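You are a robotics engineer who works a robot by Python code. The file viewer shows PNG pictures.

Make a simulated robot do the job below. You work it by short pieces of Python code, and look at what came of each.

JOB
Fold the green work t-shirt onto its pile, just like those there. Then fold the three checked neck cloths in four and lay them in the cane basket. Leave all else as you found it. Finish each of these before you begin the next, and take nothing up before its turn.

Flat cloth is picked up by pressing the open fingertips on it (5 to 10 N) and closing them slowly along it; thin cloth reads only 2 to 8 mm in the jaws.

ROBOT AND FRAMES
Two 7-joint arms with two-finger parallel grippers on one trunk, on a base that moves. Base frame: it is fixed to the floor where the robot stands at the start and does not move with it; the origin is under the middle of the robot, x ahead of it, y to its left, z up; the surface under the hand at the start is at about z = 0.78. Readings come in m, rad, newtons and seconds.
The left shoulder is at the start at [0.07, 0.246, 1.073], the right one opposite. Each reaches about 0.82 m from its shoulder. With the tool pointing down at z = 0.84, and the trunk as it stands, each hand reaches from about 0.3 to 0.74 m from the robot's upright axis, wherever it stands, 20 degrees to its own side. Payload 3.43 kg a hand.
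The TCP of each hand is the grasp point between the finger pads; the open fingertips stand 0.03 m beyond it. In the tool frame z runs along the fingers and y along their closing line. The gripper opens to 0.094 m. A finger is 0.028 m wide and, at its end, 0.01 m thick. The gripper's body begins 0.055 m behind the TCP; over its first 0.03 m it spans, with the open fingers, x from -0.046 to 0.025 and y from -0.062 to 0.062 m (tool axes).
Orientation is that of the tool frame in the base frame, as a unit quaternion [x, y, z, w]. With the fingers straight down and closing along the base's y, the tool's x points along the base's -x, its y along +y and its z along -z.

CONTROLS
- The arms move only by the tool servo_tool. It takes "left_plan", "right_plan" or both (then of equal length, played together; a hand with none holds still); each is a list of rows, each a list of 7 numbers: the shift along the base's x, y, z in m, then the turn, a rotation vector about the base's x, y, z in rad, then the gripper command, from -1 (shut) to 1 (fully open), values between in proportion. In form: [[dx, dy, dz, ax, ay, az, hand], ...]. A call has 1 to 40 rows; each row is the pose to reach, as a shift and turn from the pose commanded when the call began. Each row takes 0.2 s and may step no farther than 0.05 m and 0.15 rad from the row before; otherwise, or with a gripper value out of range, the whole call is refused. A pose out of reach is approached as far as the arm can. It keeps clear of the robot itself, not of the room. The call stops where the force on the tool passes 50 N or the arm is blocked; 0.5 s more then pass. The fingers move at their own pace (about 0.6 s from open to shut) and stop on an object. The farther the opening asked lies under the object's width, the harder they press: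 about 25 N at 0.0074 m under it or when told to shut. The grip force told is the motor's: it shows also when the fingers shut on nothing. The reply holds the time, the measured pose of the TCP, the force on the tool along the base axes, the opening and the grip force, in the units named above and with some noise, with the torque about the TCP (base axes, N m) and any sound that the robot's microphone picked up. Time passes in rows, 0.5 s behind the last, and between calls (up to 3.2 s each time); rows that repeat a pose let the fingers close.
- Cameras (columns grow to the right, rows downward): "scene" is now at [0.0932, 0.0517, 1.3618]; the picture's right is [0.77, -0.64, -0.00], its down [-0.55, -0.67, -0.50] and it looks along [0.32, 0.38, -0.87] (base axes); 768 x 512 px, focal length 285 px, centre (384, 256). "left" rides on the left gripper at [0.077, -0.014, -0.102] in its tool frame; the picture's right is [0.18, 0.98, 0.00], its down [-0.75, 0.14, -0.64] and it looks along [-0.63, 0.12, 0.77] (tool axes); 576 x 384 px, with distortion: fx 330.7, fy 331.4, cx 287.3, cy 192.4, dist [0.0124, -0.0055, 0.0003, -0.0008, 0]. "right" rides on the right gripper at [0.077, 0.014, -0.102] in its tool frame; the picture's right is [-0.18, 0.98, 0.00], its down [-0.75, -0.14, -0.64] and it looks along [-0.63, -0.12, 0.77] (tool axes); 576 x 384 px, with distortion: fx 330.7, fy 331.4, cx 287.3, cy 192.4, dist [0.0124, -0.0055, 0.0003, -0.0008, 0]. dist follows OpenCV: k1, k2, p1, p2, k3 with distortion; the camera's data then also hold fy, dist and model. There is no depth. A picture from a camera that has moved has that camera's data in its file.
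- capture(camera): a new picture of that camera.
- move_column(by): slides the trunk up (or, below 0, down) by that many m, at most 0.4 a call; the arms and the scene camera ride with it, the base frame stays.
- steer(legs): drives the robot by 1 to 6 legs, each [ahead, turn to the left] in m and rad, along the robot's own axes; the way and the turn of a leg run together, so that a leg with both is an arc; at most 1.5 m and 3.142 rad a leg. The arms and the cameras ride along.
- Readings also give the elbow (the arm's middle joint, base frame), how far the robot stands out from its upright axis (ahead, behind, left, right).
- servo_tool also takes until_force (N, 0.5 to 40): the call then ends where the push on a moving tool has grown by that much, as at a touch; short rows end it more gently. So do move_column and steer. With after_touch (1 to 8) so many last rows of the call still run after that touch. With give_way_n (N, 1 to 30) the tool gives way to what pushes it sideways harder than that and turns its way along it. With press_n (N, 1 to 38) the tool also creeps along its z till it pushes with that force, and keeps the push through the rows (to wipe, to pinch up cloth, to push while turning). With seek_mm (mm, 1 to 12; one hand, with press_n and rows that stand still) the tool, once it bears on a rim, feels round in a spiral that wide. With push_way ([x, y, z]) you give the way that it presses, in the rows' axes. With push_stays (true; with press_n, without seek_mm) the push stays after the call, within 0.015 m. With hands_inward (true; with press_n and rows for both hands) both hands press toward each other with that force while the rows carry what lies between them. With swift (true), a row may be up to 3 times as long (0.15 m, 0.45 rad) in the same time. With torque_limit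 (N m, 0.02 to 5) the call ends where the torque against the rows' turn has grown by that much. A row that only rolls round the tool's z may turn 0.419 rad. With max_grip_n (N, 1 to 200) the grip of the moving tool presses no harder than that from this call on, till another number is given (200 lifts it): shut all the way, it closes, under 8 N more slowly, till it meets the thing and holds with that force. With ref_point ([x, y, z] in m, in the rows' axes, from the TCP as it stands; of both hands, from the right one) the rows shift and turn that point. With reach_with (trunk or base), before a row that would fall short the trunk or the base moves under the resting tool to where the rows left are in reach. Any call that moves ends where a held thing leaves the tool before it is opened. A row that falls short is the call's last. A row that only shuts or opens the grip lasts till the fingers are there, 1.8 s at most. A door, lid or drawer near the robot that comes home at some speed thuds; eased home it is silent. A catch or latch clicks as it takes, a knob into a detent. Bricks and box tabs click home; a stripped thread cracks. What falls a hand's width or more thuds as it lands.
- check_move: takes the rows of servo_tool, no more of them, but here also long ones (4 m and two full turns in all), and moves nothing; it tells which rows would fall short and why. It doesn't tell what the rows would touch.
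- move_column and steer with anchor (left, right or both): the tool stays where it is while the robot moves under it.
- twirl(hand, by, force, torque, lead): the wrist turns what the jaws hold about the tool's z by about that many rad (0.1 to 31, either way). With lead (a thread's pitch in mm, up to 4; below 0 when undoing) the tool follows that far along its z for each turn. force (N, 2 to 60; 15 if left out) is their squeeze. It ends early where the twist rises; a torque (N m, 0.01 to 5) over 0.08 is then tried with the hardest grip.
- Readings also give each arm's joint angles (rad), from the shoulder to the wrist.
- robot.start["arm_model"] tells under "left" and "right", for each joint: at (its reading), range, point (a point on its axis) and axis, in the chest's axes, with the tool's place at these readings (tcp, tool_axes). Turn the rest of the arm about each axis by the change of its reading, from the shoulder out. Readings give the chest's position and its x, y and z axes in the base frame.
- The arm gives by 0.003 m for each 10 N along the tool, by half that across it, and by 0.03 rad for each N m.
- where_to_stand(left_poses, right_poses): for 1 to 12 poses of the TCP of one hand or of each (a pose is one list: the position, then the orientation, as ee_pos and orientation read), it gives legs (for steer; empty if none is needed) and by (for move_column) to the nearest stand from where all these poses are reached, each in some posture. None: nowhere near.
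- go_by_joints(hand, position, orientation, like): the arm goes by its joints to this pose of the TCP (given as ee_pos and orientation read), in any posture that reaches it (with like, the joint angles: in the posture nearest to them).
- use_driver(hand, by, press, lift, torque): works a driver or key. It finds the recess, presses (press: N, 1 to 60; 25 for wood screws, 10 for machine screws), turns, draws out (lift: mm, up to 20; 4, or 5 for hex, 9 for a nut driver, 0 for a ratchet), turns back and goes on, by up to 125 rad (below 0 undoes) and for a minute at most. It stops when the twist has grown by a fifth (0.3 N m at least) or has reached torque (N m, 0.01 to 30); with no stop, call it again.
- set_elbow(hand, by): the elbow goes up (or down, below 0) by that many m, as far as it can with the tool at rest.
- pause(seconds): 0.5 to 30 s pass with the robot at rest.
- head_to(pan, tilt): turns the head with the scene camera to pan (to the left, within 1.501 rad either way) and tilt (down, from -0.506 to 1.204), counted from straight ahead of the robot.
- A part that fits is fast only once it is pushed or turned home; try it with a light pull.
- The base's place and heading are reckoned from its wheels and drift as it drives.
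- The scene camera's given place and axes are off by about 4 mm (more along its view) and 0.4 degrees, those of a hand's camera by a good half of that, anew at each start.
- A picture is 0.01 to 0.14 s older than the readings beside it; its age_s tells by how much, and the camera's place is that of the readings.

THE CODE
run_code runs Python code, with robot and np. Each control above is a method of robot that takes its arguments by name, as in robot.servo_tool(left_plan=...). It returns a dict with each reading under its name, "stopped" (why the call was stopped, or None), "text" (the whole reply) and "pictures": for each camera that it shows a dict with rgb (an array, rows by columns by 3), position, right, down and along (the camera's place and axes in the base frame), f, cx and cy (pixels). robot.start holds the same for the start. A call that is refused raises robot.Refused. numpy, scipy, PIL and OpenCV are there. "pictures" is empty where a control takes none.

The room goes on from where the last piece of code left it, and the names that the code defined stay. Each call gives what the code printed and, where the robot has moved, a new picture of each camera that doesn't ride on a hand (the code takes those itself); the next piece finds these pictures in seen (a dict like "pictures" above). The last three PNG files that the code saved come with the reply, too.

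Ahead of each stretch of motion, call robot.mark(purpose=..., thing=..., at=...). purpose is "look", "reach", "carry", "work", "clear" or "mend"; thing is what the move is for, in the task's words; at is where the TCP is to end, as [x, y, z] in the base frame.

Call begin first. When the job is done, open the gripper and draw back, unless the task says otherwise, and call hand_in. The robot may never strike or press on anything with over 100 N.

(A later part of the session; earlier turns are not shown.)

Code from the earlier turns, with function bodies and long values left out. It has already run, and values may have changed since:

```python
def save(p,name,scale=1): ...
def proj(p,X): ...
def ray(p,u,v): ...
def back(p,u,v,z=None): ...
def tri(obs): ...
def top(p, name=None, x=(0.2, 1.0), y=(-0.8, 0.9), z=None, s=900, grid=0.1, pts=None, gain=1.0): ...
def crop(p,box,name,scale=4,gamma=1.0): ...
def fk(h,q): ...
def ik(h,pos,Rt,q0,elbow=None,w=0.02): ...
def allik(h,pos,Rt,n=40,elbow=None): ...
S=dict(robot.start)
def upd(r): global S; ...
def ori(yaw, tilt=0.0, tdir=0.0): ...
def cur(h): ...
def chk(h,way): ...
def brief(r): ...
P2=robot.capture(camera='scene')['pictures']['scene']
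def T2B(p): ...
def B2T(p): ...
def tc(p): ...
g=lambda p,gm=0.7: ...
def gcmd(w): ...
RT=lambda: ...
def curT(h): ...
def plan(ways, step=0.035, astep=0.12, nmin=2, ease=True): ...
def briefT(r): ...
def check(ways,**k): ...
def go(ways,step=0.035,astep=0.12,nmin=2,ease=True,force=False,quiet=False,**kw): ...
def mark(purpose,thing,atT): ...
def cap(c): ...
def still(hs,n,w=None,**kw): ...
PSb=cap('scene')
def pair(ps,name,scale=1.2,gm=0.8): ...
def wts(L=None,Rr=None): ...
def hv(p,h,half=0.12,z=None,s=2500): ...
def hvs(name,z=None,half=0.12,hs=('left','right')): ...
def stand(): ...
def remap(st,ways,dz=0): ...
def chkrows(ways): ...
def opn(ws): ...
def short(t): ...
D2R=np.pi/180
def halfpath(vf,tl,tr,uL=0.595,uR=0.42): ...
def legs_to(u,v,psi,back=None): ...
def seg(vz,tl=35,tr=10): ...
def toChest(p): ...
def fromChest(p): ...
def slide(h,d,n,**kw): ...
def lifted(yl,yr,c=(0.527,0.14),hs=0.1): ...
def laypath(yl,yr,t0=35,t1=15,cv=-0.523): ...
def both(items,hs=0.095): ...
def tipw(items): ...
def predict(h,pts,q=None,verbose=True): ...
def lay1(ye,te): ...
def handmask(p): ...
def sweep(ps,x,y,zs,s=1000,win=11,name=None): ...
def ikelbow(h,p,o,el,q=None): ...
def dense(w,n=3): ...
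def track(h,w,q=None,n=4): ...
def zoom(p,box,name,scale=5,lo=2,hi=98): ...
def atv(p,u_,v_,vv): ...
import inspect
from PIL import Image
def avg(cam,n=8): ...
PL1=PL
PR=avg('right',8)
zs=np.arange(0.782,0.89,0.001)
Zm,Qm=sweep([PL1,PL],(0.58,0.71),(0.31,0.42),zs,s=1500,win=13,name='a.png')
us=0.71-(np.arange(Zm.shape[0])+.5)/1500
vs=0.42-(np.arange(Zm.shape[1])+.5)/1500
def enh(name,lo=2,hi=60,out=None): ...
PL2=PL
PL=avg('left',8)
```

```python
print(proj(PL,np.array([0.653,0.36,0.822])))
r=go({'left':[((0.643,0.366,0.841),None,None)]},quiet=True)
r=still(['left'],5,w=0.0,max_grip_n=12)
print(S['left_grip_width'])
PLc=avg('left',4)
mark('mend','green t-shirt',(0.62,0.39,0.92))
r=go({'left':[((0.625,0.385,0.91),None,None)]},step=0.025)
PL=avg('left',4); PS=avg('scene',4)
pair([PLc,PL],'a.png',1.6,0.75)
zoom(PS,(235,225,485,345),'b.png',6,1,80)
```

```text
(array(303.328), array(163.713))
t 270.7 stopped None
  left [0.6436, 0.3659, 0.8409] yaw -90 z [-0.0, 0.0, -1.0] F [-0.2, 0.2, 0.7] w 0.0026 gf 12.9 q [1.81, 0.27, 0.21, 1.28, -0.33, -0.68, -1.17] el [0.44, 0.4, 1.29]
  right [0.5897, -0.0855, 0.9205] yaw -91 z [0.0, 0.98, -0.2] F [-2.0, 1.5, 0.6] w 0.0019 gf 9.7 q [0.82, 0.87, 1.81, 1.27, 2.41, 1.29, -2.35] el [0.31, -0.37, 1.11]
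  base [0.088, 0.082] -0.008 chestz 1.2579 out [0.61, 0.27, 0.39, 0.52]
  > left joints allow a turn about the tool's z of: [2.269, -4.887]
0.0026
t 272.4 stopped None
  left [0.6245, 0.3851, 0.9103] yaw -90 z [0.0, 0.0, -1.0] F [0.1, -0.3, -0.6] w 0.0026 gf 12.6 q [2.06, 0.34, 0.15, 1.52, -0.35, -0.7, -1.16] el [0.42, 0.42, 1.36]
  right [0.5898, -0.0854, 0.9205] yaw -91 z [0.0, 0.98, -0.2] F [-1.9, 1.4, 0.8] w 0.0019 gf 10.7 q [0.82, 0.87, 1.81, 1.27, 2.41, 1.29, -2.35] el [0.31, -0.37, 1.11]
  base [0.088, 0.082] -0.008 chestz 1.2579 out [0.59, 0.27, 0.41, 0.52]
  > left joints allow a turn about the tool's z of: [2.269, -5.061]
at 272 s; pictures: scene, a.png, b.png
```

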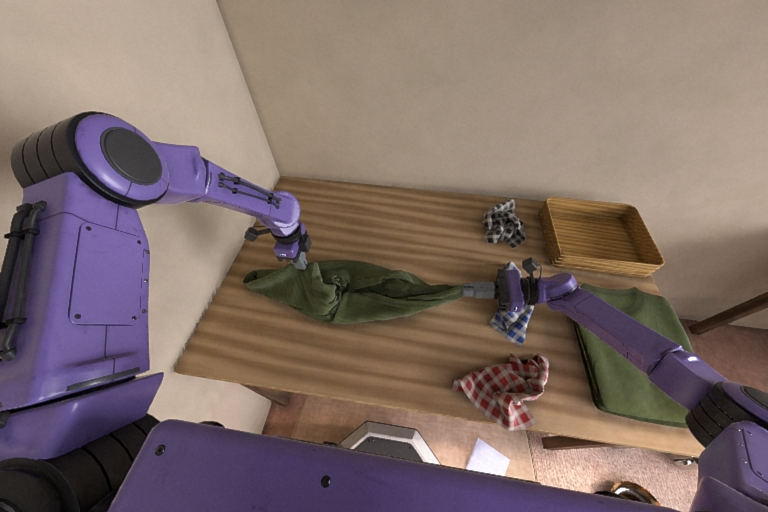

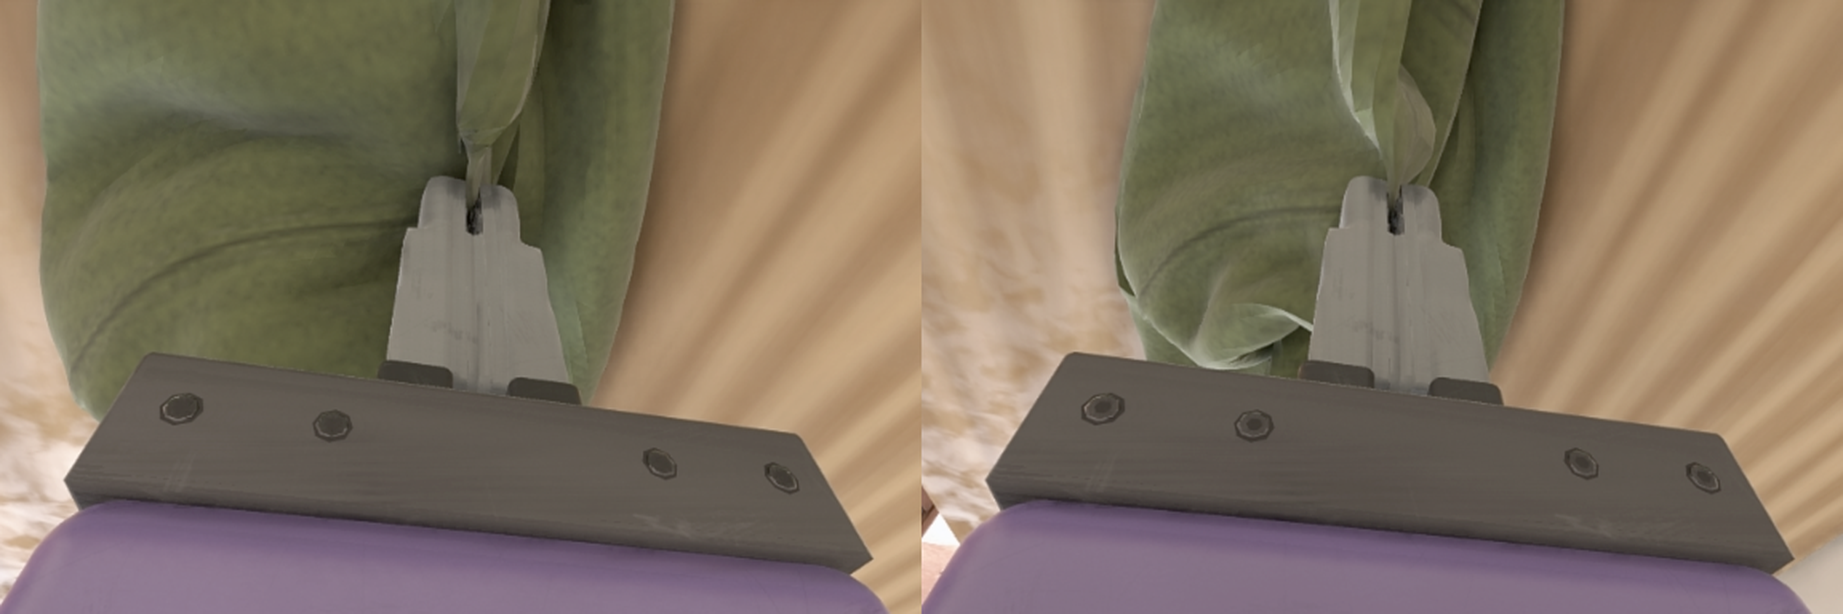

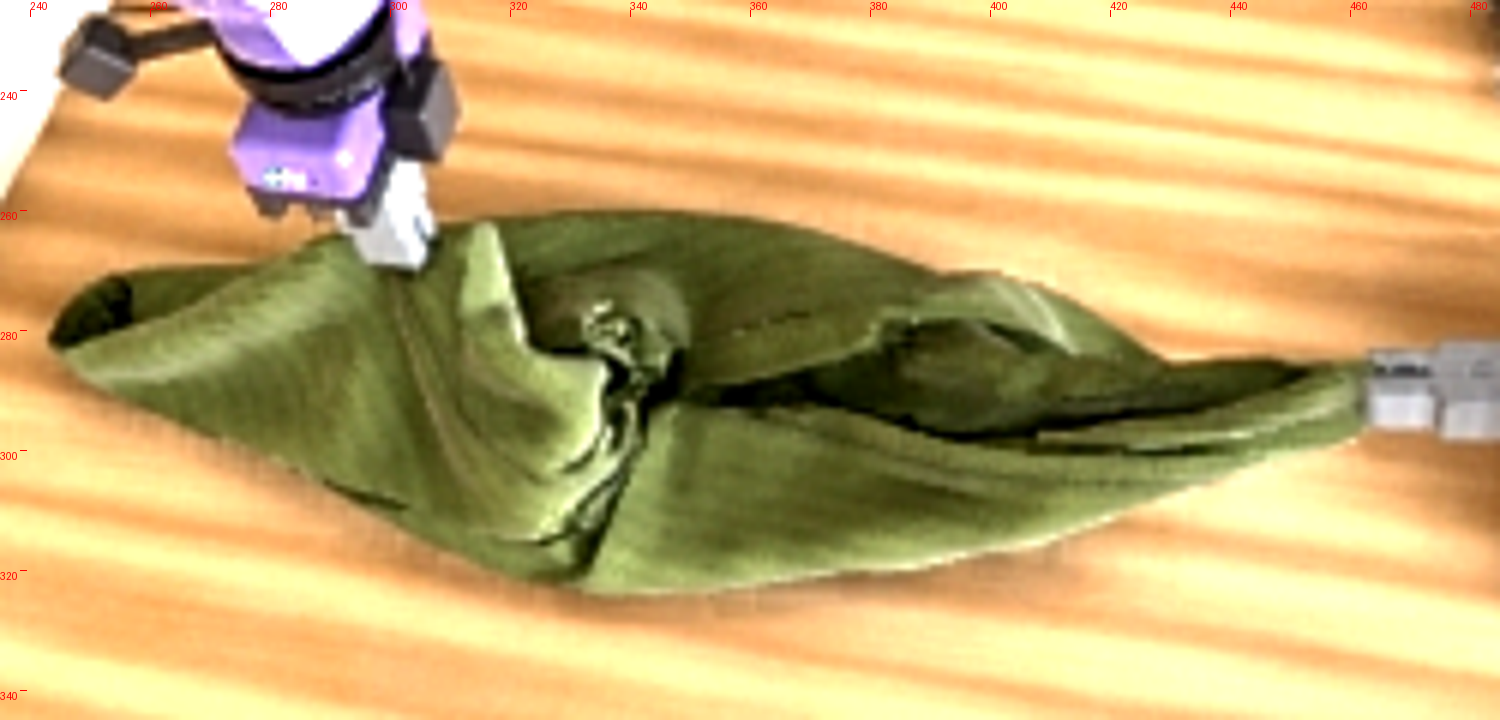

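```python
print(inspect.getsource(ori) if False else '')
oL1=ori(-75*D2R,35*D2R,25*D2R); oL2=ori(-62*D2R,65*D2R,28*D2R)
oR1=ori(-90*D2R,80*D2R,90*D2R)
print(np.round(oL2.as_matrix(),2)); print(np.round(oR1.as_matrix(),2))
WL=[((0.58,0.45,1.03),oL1,None),((0.53,0.51,1.20),oL2,None),((0.50,0.53,1.45),ori(-62*D2R,80*D2R,28*D2R),None)]
WR=[((0.56,-0.085,1.02),oR1,None),((0.52,-0.075,1.19),oR1,None),((0.50,-0.07,1.45),ori(-90*D2R,85*D2R,90*D2R),None)]
track('left',[curT('left')]+[(np.array(a),b) for a,b,c in WL])
track('right',[curT('right')]+[(np.array(a),b) for a,b,c in WR])
print(short(check({'left':WL,'right':WR})))
```

```text
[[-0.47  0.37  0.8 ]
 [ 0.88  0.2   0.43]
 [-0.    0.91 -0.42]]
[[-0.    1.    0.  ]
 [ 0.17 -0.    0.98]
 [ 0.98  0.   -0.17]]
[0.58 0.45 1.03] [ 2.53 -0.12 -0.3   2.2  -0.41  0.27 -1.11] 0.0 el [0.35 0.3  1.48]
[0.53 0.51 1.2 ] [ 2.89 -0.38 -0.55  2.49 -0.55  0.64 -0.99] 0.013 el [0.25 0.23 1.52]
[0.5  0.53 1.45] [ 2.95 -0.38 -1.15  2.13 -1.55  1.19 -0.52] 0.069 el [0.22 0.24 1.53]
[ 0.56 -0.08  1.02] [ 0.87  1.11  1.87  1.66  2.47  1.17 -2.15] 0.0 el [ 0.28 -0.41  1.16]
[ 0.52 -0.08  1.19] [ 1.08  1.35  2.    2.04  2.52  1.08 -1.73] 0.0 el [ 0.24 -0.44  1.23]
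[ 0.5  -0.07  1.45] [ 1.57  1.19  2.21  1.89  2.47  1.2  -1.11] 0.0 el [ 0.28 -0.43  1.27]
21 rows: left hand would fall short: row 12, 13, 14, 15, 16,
at 272 s; pictures: scene
```

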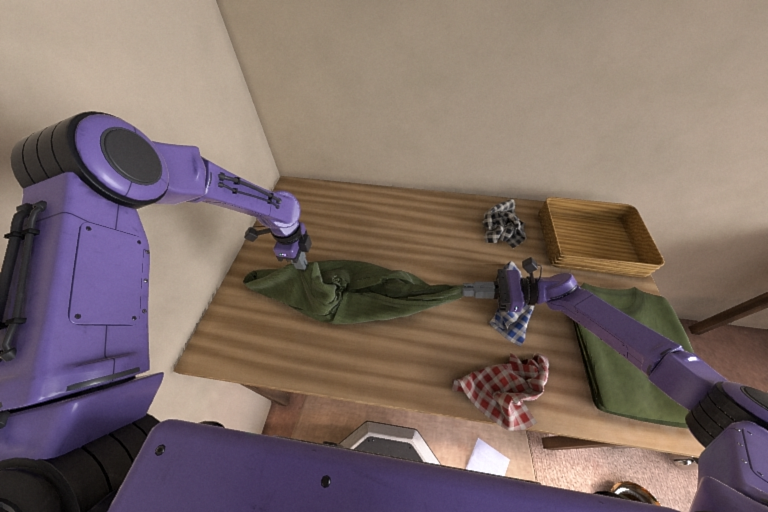

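```python
print([ (j.get('range')) for j in robot.start['arm_model']['left']['joints']] if 'joints' in robot.start['arm_model']['left'] else robot.start['arm_model']['left'].keys())
for tl,az,yw in [(35,20,-70),(45,20,-70),(55,20,-70),(45,45,-45),(45,0,-90)]:
  for uu in (0.40,0.50):
    WL=[((0.58,0.45,1.03),ori(-80*D2R,15*D2R,az*D2R),None),((0.55,0.51,1.20),ori(yw*D2R,tl*0.7*D2R,az*D2R),None),((uu,0.54,1.42),ori(yw*D2R,tl*D2R,az*D2R),None)]
    print('tilt',tl,az,yw,uu)
    track('left',[curT('left')]+[(np.array(a),b) for a,b,c in WL])
    print('   ',short(check({'left':WL})))
```

```text
dict_keys(['at', 'range', 'point', 'axis', 'slides', 'tcp', 'tool_axes'])
tilt 35 20 -70 0.4
[0.58 0.45 1.03] [ 2.6   0.31 -0.16  1.99 -0.46 -0.4  -1.1 ] 0.0 el [0.33 0.42 1.48]
[0.55 0.51 1.2 ] [ 2.95 -0.12 -0.55  2.07  0.65 -0.68 -1.88] 0.0 el [0.24 0.31 1.54]
[0.4  0.54 1.42] [ 2.95 -0.38 -1.33  1.8   1.33 -1.78 -2.01] 0.033 el [0.22 0.25 1.53]
    19 rows: left hand would fall short: row 18, 19 (row 18: joi
tilt 35 20 -70 0.5
[0.58 0.45 1.03] [ 2.6   0.31 -0.16  1.99 -0.46 -0.4  -1.1 ] 0.0 el [0.33 0.42 1.48]
[0.55 0.51 1.2 ] [ 2.95 -0.12 -0.55  2.07  0.65 -0.68 -1.88] 0.0 el [0.24 0.31 1.54]
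[0.5  0.54 1.42] [ 2.95 -0.38 -1.06  1.72  1.17 -1.46 -1.88] 0.012 el [0.23 0.24 1.53]
    18 rows: every row is in reach
tilt 45 20 -70 0.4
[0.58 0.45 1.03] [ 2.6   0.31 -0.16  1.99 -0.46 -0.4  -1.1 ] 0.0 el [0.33 0.42 1.48]
[0.55 0.51 1.2 ] [ 2.95 -0.2  -0.59  2.16  0.93 -0.56 -2.19] 0.0 el [0.24 0.29 1.53]
[0.4  0.54 1.42] [ 2.95 -0.38 -1.4   1.88  1.47 -1.72 -2.2 ] 0.043 el [0.22 0.25 1.53]
    19 rows: every row is in reach
tilt 45 20 -70 0.5
[0.58 0.45 1.03] [ 2.6   0.31 -0.16  1.99 -0.46 -0.4  -1.1 ] 0.0 el [0.33 0.42 1.48]
[0.55 0.51 1.2 ] [ 2.95 -0.2  -0.59  2.16  0.93 -0.56 -2.19] 0.0 el [0.24 0.29 1.53]
[0.5  0.54 1.42] [ 2.95 -0.38 -1.1   1.79  1.3  -1.37 -2.06] 0.025 el [0.23 0.24 1.53]
    18 rows: every row is in reach
tilt 55 20 -70 0.4
[0.58 0.45 1.03] [ 2.6   0.31 -0.16  1.99 -0.46 -0.4  -1.1 ] 0.0 el [0.33 0.42 1.48]
[0.55 0.51 1.2 ] [ 2.95 -0.25 -0.6   2.24  1.31 -0.47 -2.57] 0.0 el [0.24 0.27 1.53]
[0.4  0.54 1.42] [ 2.95 -0.38 -1.46  1.99  1.66 -1.68 -2.41] 0.05 el [0.22 0.25 1.53]
    19 rows: every row is in reach
tilt 55 20 -70 0.5
[0.58 0.45 1.03] [ 2.6   0.31 -0.16  1.99 -0.46 -0.4  -1.1 ] 0.0 el [0.33 0.42 1.48]
[0.55 0.51 1.2 ] [ 2.95 -0.25 -0.6   2.24  1.31 -0.47 -2.57] 0.0 el [0.24 0.27 1.53]
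[0.5  0.54 1.42] [ 2.95 -0.38 -1.13  1.88  1.49 -1.28 -2.3 ] 0.036 el [0.22 0.24 1.53]
    18 rows: every row is in reach
tilt 45 45 -45 0.4
[0.58 0.45 1.03] [ 2.56  0.2  -0.16  1.96 -0.44 -0.47 -1.02] 0.0 el [0.34 0.39 1.48]
[0.55 0.51 1.2 ] [ 2.95 -0.22 -0.47  2.13  0.27 -0.49 -1.14] 0.0 el [0.24 0.28 1.53]
[0.4  0.54 1.42] [ 2.95 -0.38 -1.27  1.75  1.1  -1.54 -1.65] 0.065 el [0.22 0.25 1.53]
    20 rows: left hand would fall short: row 17, 18, 19, 20 (row
tilt 45 45 -45 0.5
[0.58 0.45 1.03] [ 2.56  0.2  -0.16  1.96 -0.44 -0.47 -1.02] 0.0 el [0.34 0.39 1.48]
[0.55 0.51 1.2 ] [ 2.95 -0.22 -0.47  2.13  0.27 -0.49 -1.14] 0.0 el [0.24 0.28 1.53]
[0.5  0.54 1.42] [ 2.95 -0.38 -0.94  1.68  0.81 -1.22 -1.37] 0.039 el [0.23 0.24 1.53]
    19 rows: every row is in reach
tilt 45 0 -90 0.4
[0.58 0.45 1.03] [ 2.63  0.43 -0.16  1.98 -0.46 -0.42 -1.17] 0.0 el [0.31 0.45 1.47]
[0.55 0.51 1.2 ] [ 2.95 -0.1  -0.65  2.12  1.09 -0.73 -2.63] 0.0 el [0.24 0.32 1.54]
[0.4  0.54 1.42] [ 2.95 -0.38 -1.43  1.93  1.63 -1.9  -2.43] 0.02 el [0.22 0.25 1.53]
    19 rows: every row is in reach
tilt 45 0 -90 0.5
[0.58 0.45 1.03] [ 2.63  0.43 -0.16  1.98 -0.46 -0.42 -1.17] 0.0 el [0.31 0.45 1.47]
[0.55 0.51 1.2 ] [ 2.95 -0.1  -0.65  2.12  1.09 -0.73 -2.63] 0.0 el [0.24 0.32 1.54]
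[0.5  0.54 1.42] [ 2.95 -0.38 -1.15  1.85  1.52 -1.55 -2.39] 0.004 el [0.22 0.24 1.53]
    18 rows: every row is in reach
at 272 s; pictures: scene
```

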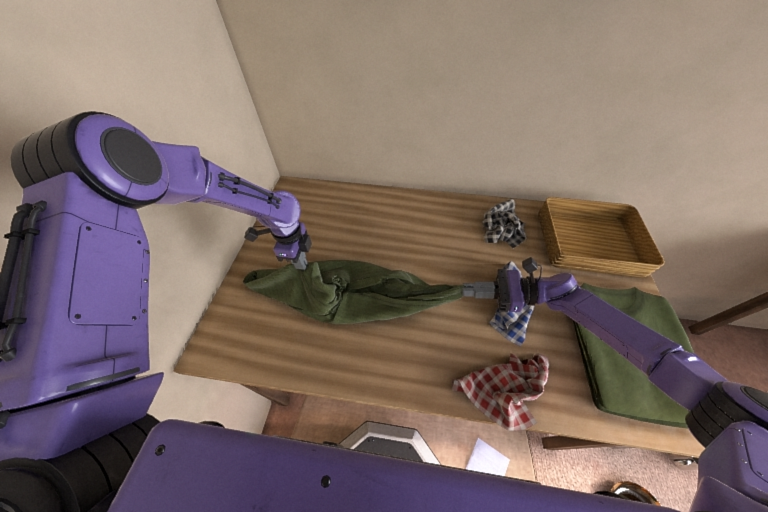

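```python
WL=[((0.60,0.44,1.02),ori(-85*D2R,10*D2R,20*D2R),None),((0.59,0.50,1.19),ori(-70*D2R,28*D2R,25*D2R),None)]
WR=[((0.59,-0.085,1.02),ori(-90*D2R,78*D2R,90*D2R),None),((0.59,-0.08,1.17),ori(-90*D2R,78*D2R,90*D2R),None)]
track('left',[curT('left')]+[(np.array(a),b) for a,b,c in WL])
mark('mend','green t-shirt',(0.59,0.50,1.19))
r=go({'left':WL,'right':WR},step=0.03)
PS=avg('scene',4); PL=avg('left',4); PR=avg('right',4)
crop(PS,(180,100,560,360),'a.png',4,0.75)
pair([PL,PR],'b.png',1.6,0.75)
```

```text
[0.6  0.44 1.02] [ 2.51  0.37 -0.07  1.85 -0.43 -0.58 -1.14] 0.0 el [0.34 0.43 1.46]
[0.59 0.5  1.19] [ 2.95  0.07 -0.37  2.    0.06 -0.51 -1.4 ] 0.0 el [0.24 0.36 1.53]
t 276.5 stopped None
  left [0.5906, 0.4993, 1.1897] yaw -69 z [0.42, 0.2, -0.88] F [1.6, -2.3, -1.2] w 0.0026 gf 12.8 q [2.95, 0.1, -0.35, 2.0, -0.02, -0.51, -1.34] el [0.24, 0.37, 1.53]
  right [0.5907, -0.081, 1.1693] yaw -91 z [0.0, 0.98, -0.2] F [-1.6, 0.8, 0.1] w 0.0019 gf 10.5 q [1.17, 1.14, 1.92, 1.74, 2.4, 1.21, -1.77] el [0.29, -0.42, 1.2]
  base [0.088, 0.082] -0.008 chestz 1.2584 out [0.56, 0.27, 0.49, 0.57]
  > left joints allow a turn about the tool's z of: [1.571, -2.793]
  > right joints allow a turn about the tool's z of: [5.061, -1.396]
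at 277 s; pictures: scene, a.png, b.png
```

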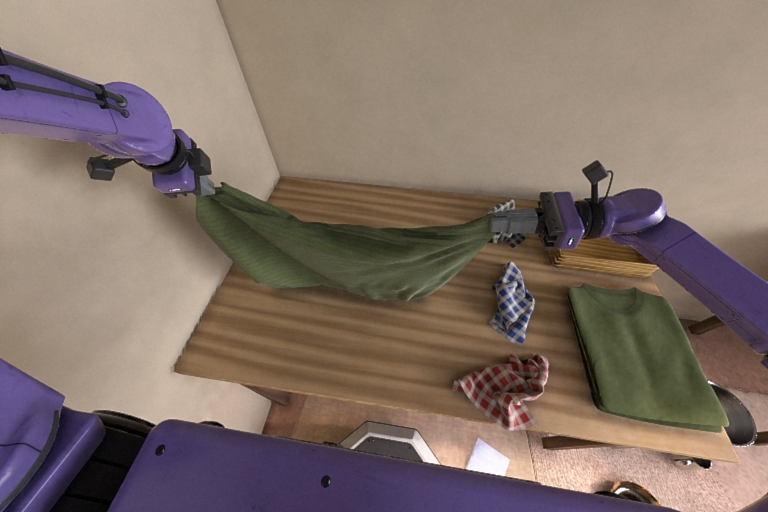

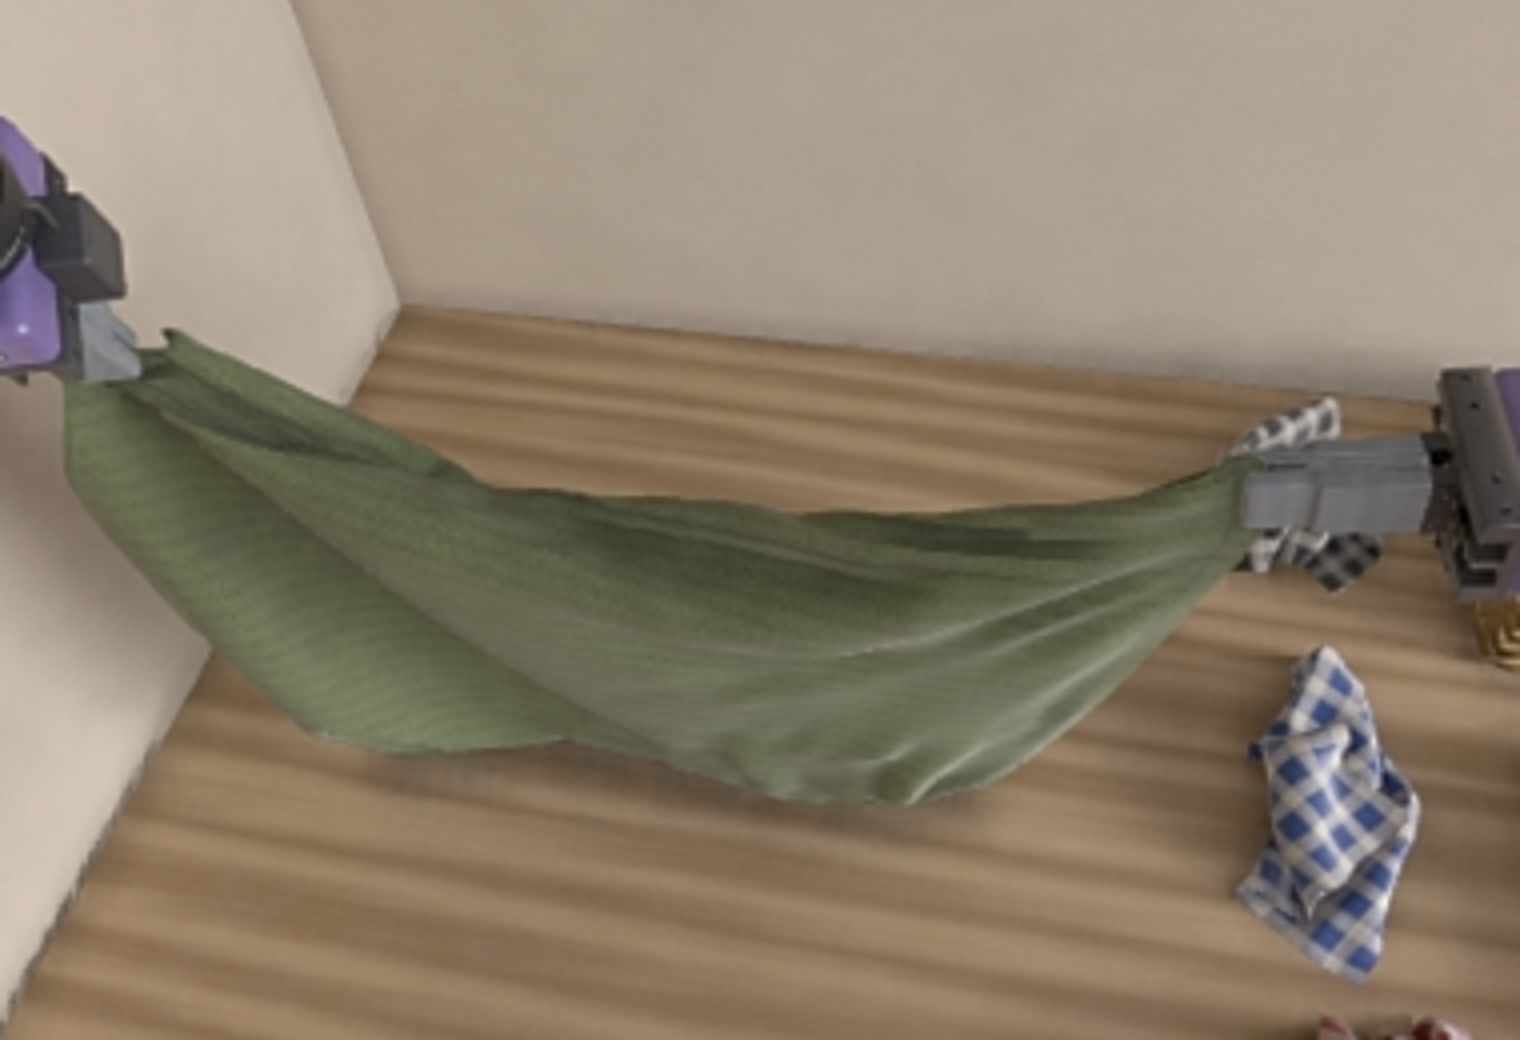

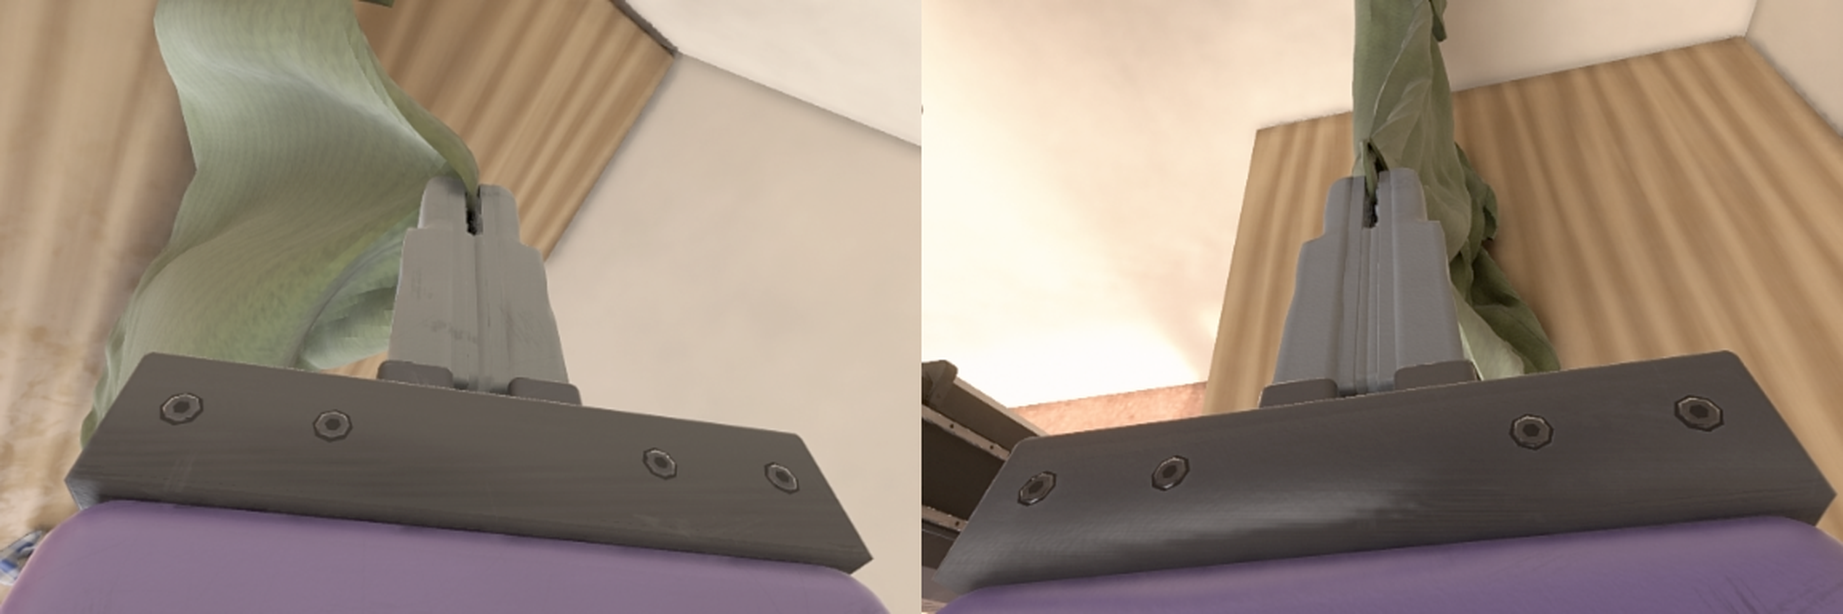

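```python
PR=avg('right',10); PS=avg('scene',12)
zoom(PR,(250,0,420,240),'a.png',5,1,55)
zoom(PS,(330,190,520,320),'b.png',8,1,50)
zoom(PS,(180,165,370,320),'c.png',8,1,50)
```

```text
at 277 s; pictures: a.png, b.png, c.png
```

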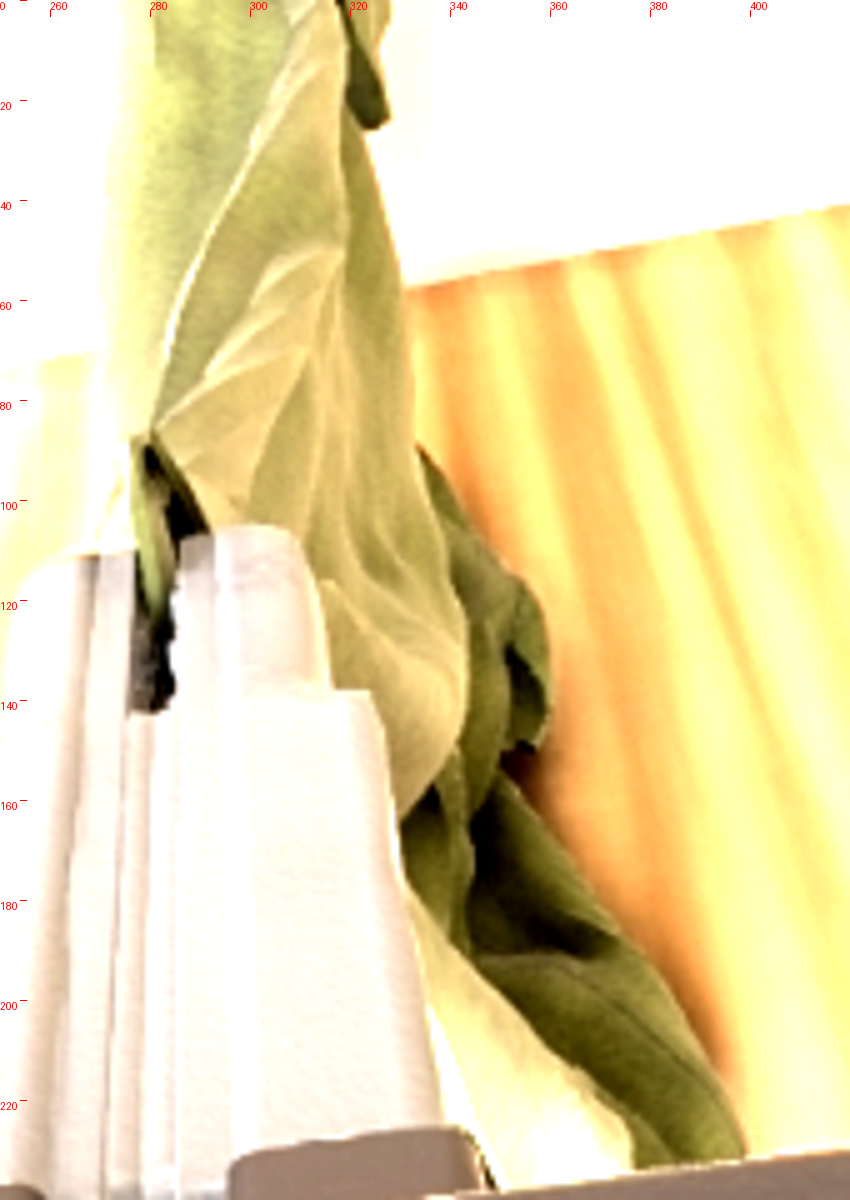

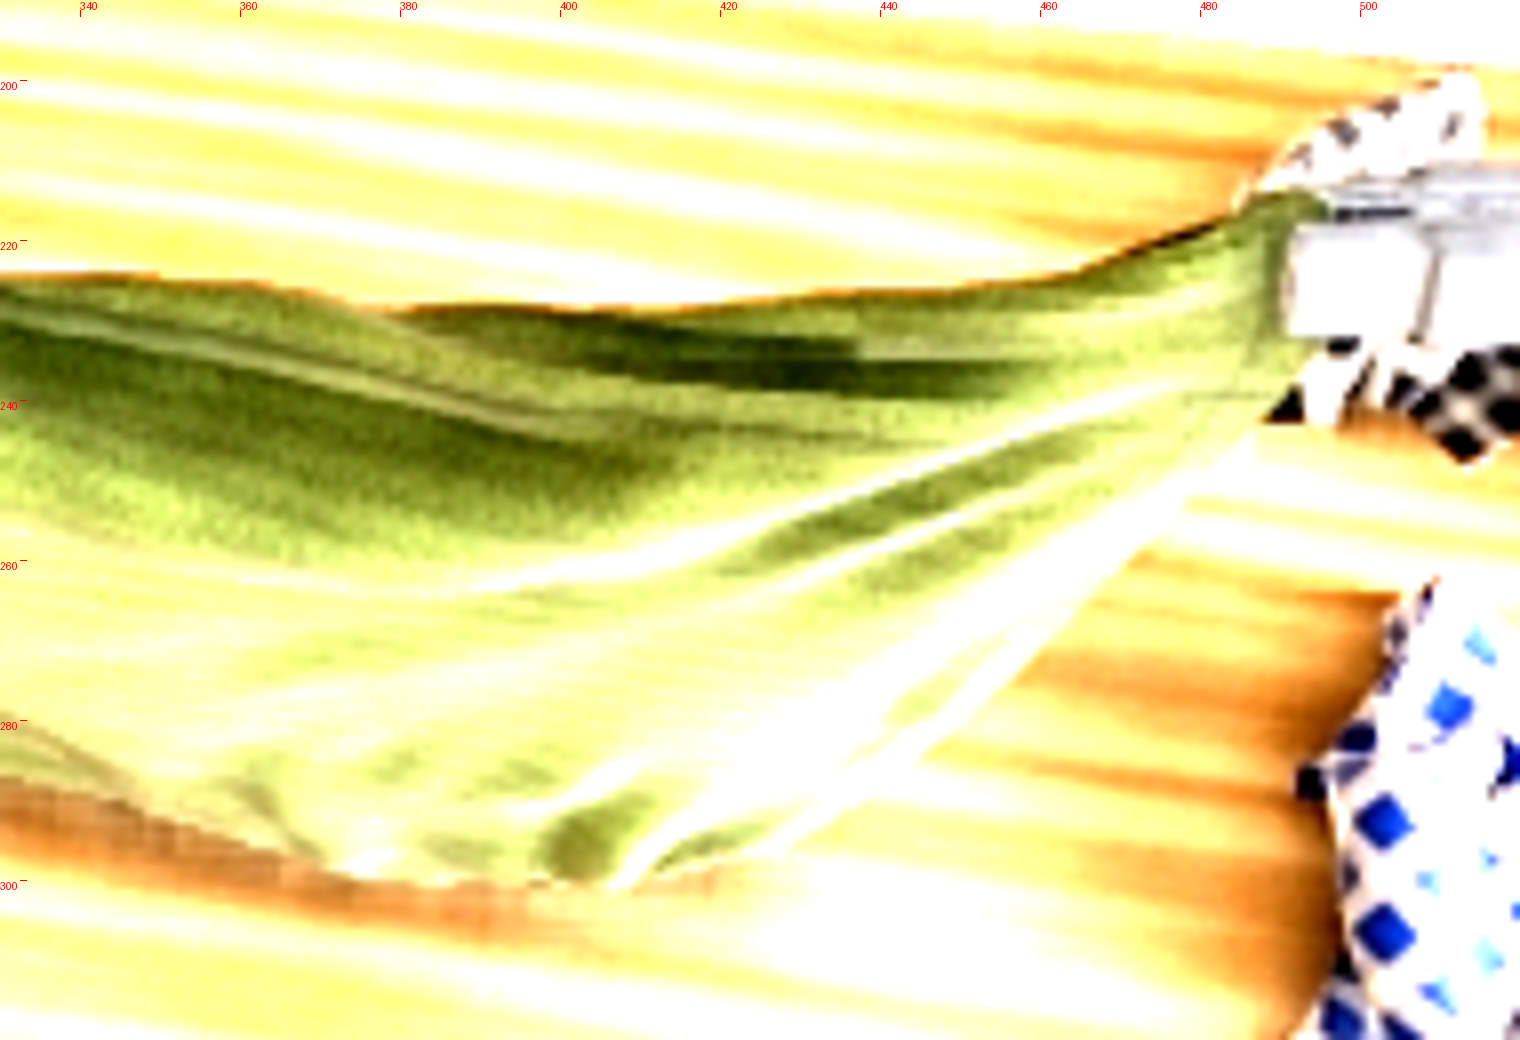

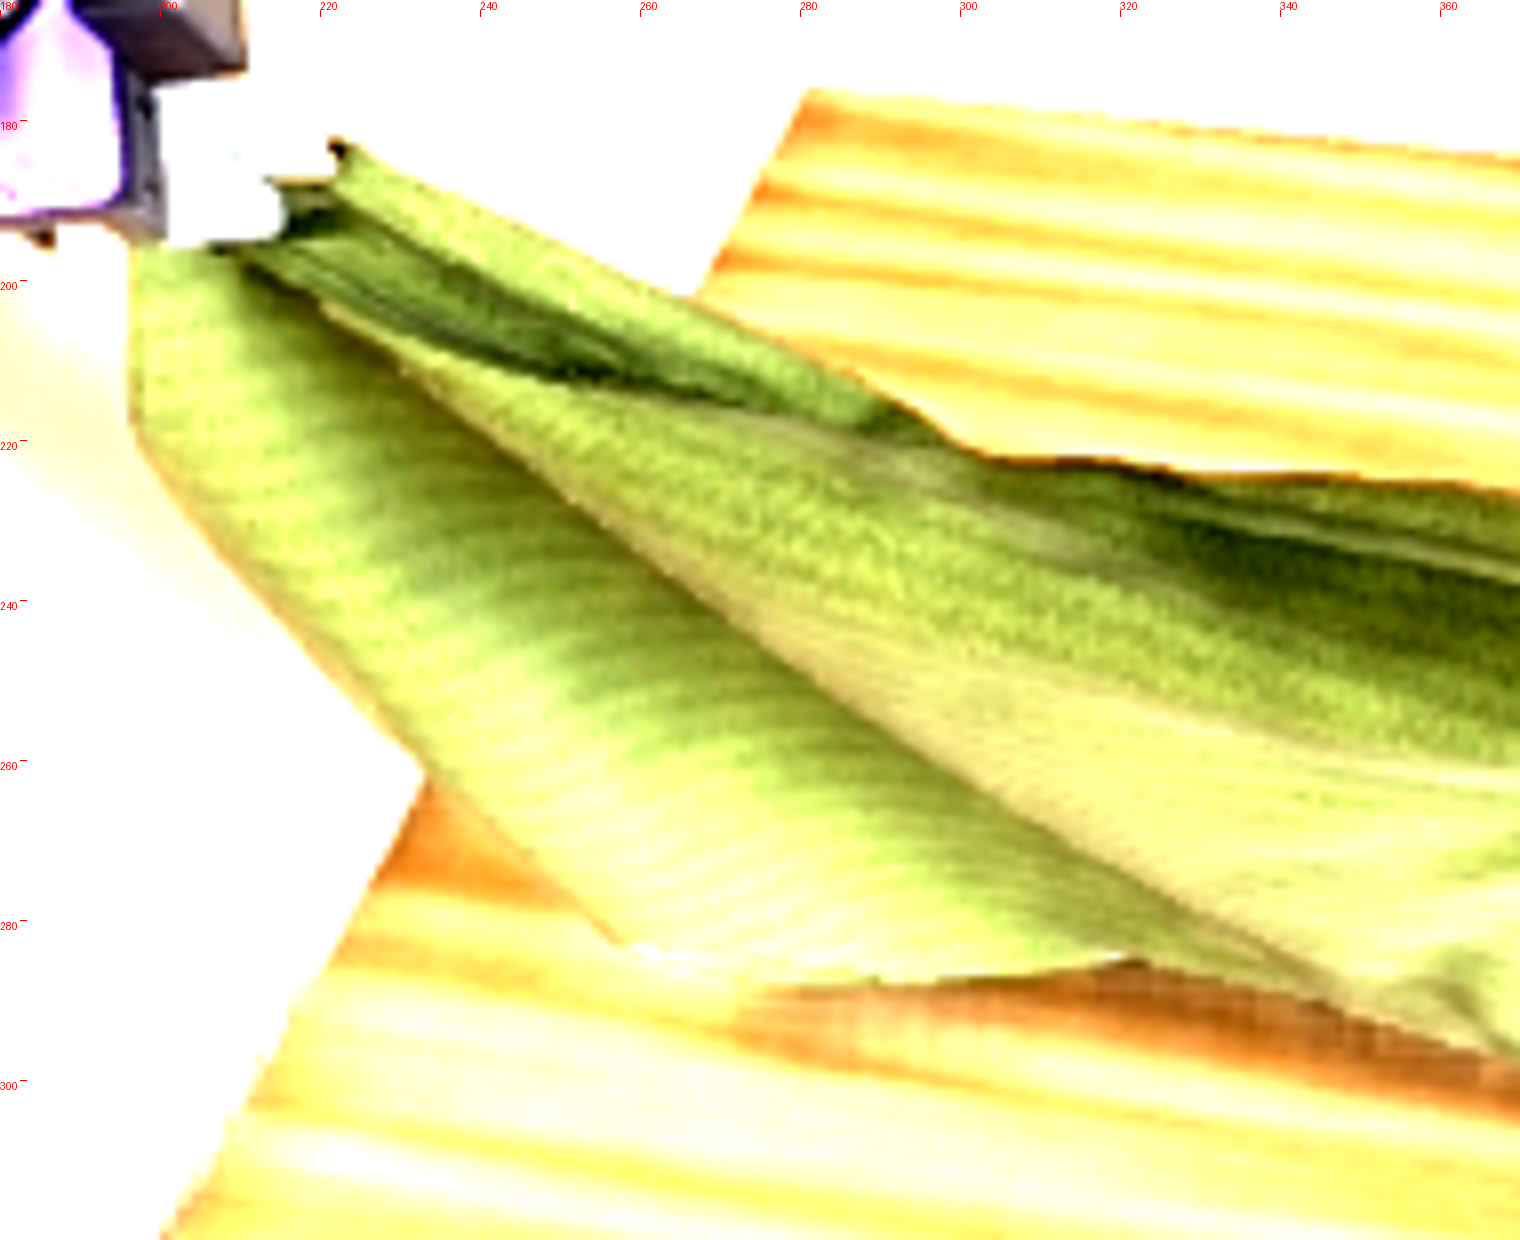

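```python
WL=[((0.62,0.51,1.43),ori(-70*D2R,45*D2R,22*D2R),None)]
WR=[((0.62,-0.08,1.41),ori(-90*D2R,80*D2R,90*D2R),None)]
track('left',[curT('left')]+[(np.array(a),b) for a,b,c in WL])
mark('mend','green t-shirt',(0.62,0.51,1.43))
r=go({'left':WL,'right':WR},step=0.035)
PS=avg('scene',6); PL=avg('left',4); PR=avg('right',4)
crop(PS,(130,20,630,370),'a.png',3,0.7)
pair([PL,PR],'b.png',1.6,0.75)
```

```text
[0.62 0.51 1.43] [ 2.95 -0.33 -0.74  1.62  0.94 -1.01 -1.77] 0.0 el [0.23 0.25 1.53]
t 279.0 stopped None
  left [0.6202, 0.5107, 1.4299] yaw -69 z [0.65, 0.26, -0.71] F [1.6, -3.6, -2.3] w 0.0026 gf 12.0 q [2.96, -0.31, -0.72, 1.62, 0.9, -0.99, -1.75] el [0.23, 0.26, 1.52]
  right [0.6198, -0.0794, 1.4102] yaw -89 z [-0.0, 0.98, -0.18] F [-2.3, 1.1, 0.1] w 0.0019 gf 10.5 q [1.64, 0.92, 2.01, 1.43, 2.28, 1.46, -1.38] el [0.35, -0.38, 1.28]
  base [0.088, 0.082] -0.008 chestz 1.2581 out [0.58, 0.27, 0.5, 0.53]
  > left joints allow a turn about the tool's z of: [1.222, -0.349]
  > right joints allow a turn about the tool's z of: [4.712, -1.745]
at 279 s; pictures: scene, a.png, b.png
```

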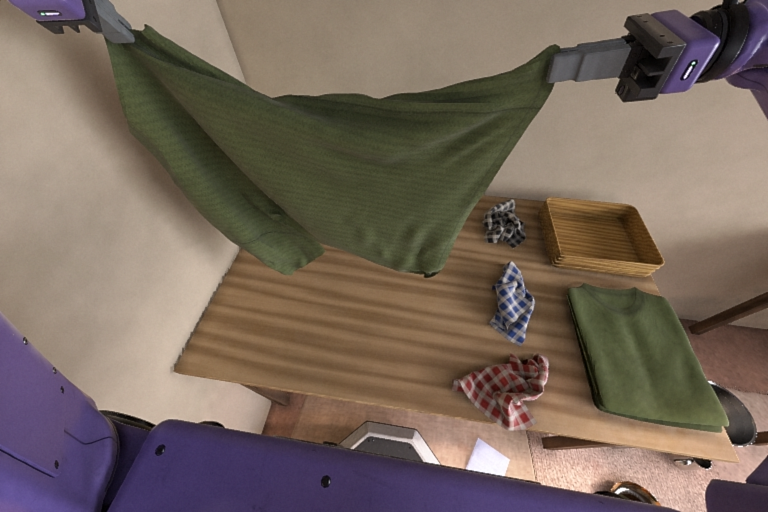

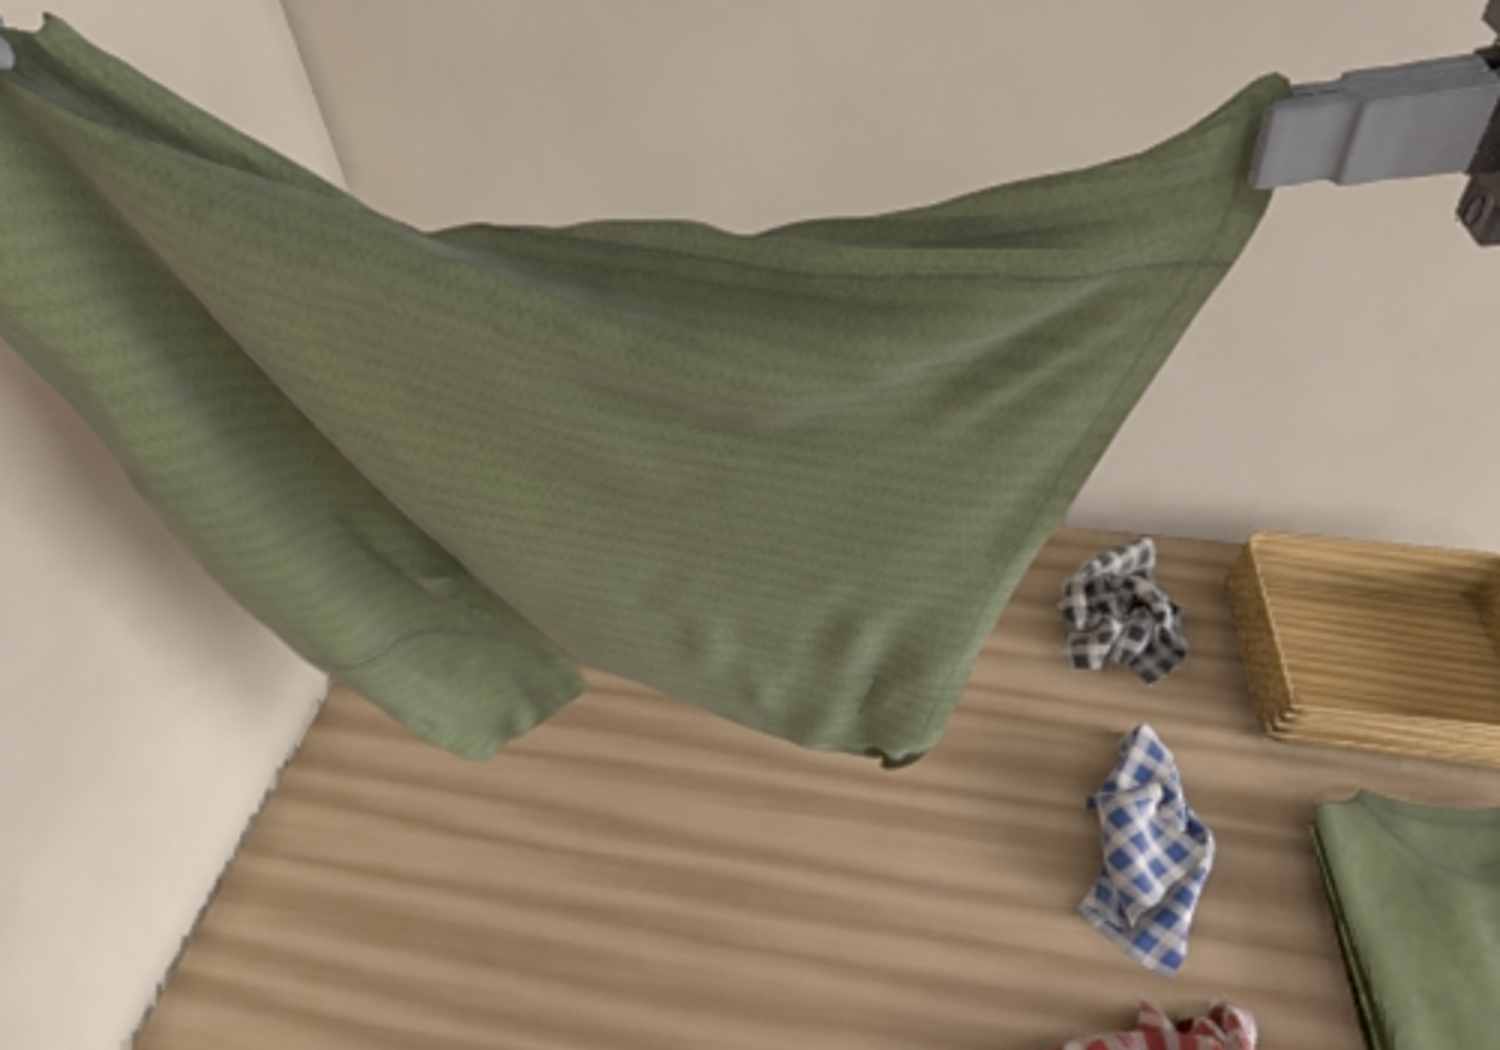

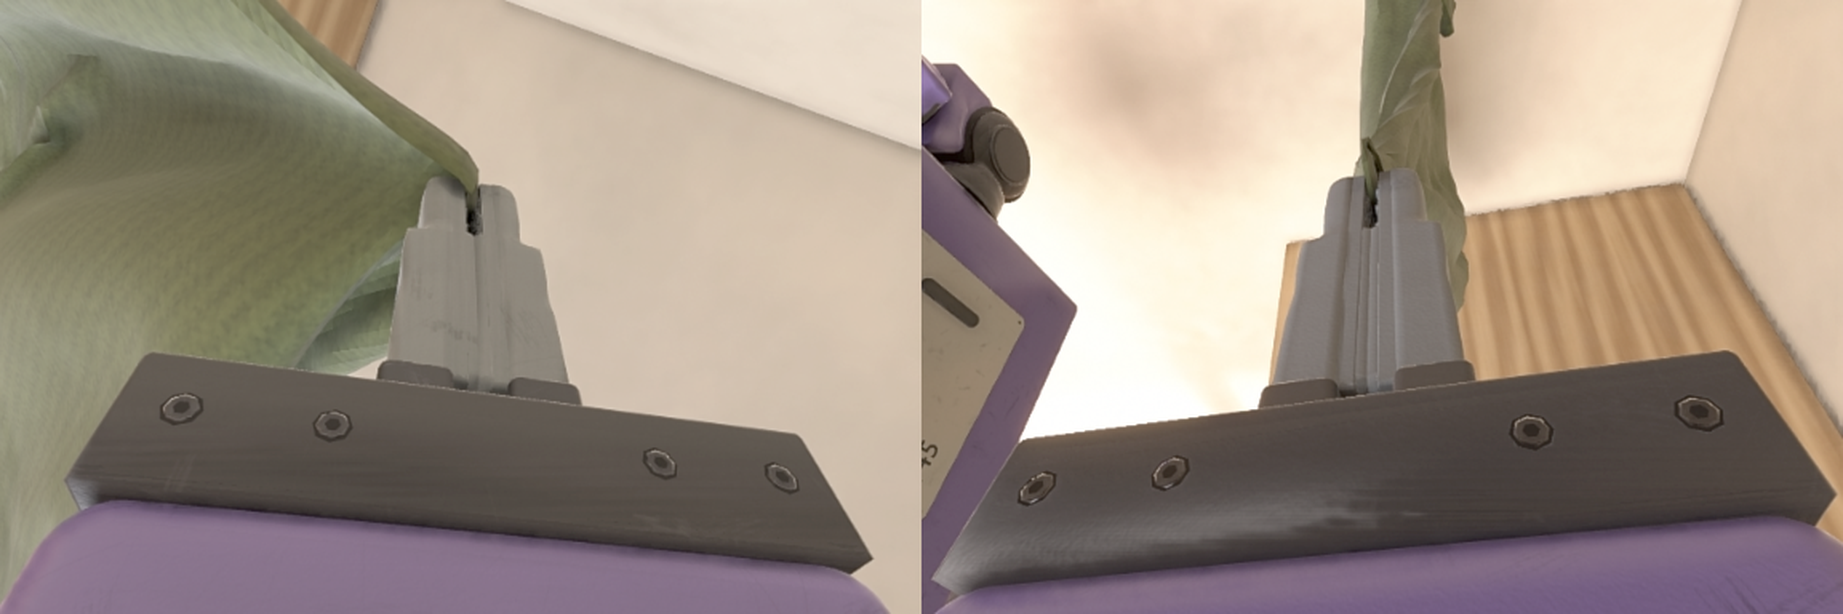

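```python
def atu(p,px,py,u):
    d=ray(p,px,py); o=np.array(p['position']); return o+d*(u-o[0])/d[0]
for nm,(x,y) in dict(corner=(930,755),seam=(1230,260),grip=(1265,130),armpit=(580,668),cuffA=(585,688),tipA=(485,760),shA=(330,675),topmid=(750,235),armpitB=(425,232)).items():
    px,py=130+x/3,20+y/3
    print(nm,[np.round(atu(PS,px,py,u),3) for u in (0.59,0.62,0.65)])
PS=avg('scene',16)
zoom(PS,(90,10,340,290),'a.png',4,1,50)
zoom(PS,(330,30,580,290),'b.png',4,1,50)
```

```text
corner [array([0.59 , 0.011, 0.976]), array([0.62 , 0.005, 0.931]), array([ 0.65 , -0.001,  0.885])]
seam [array([ 0.59 , -0.049,  1.369]), array([ 0.62 , -0.06 ,  1.355]), array([ 0.65 , -0.072,  1.341])]
grip [array([ 0.59 , -0.042,  1.416]), array([ 0.62 , -0.052,  1.406]), array([ 0.65 , -0.063,  1.395])]
armpit [array([0.59 , 0.286, 1.038]), array([0.62 , 0.301, 0.998]), array([0.65 , 0.317, 0.957])]
cuffA [array([0.59 , 0.286, 1.013]), array([0.62 , 0.302, 0.97 ]), array([0.65 , 0.317, 0.928])]
tipA [array([0.59 , 0.404, 0.88 ]), array([0.62 , 0.429, 0.827]), array([0.65 , 0.453, 0.775])]
shA [array([0.59 , 0.508, 0.989]), array([0.62 , 0.541, 0.945]), array([0.65 , 0.573, 0.901])]
topmid [array([0.59 , 0.151, 1.366]), array([0.62 , 0.156, 1.351]), array([0.65 , 0.161, 1.337])]
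armpitB [array([0.59 , 0.302, 1.357]), array([0.62 , 0.319, 1.342]), array([0.65 , 0.335, 1.327])]
at 280 s; pictures: a.png, b.png
```

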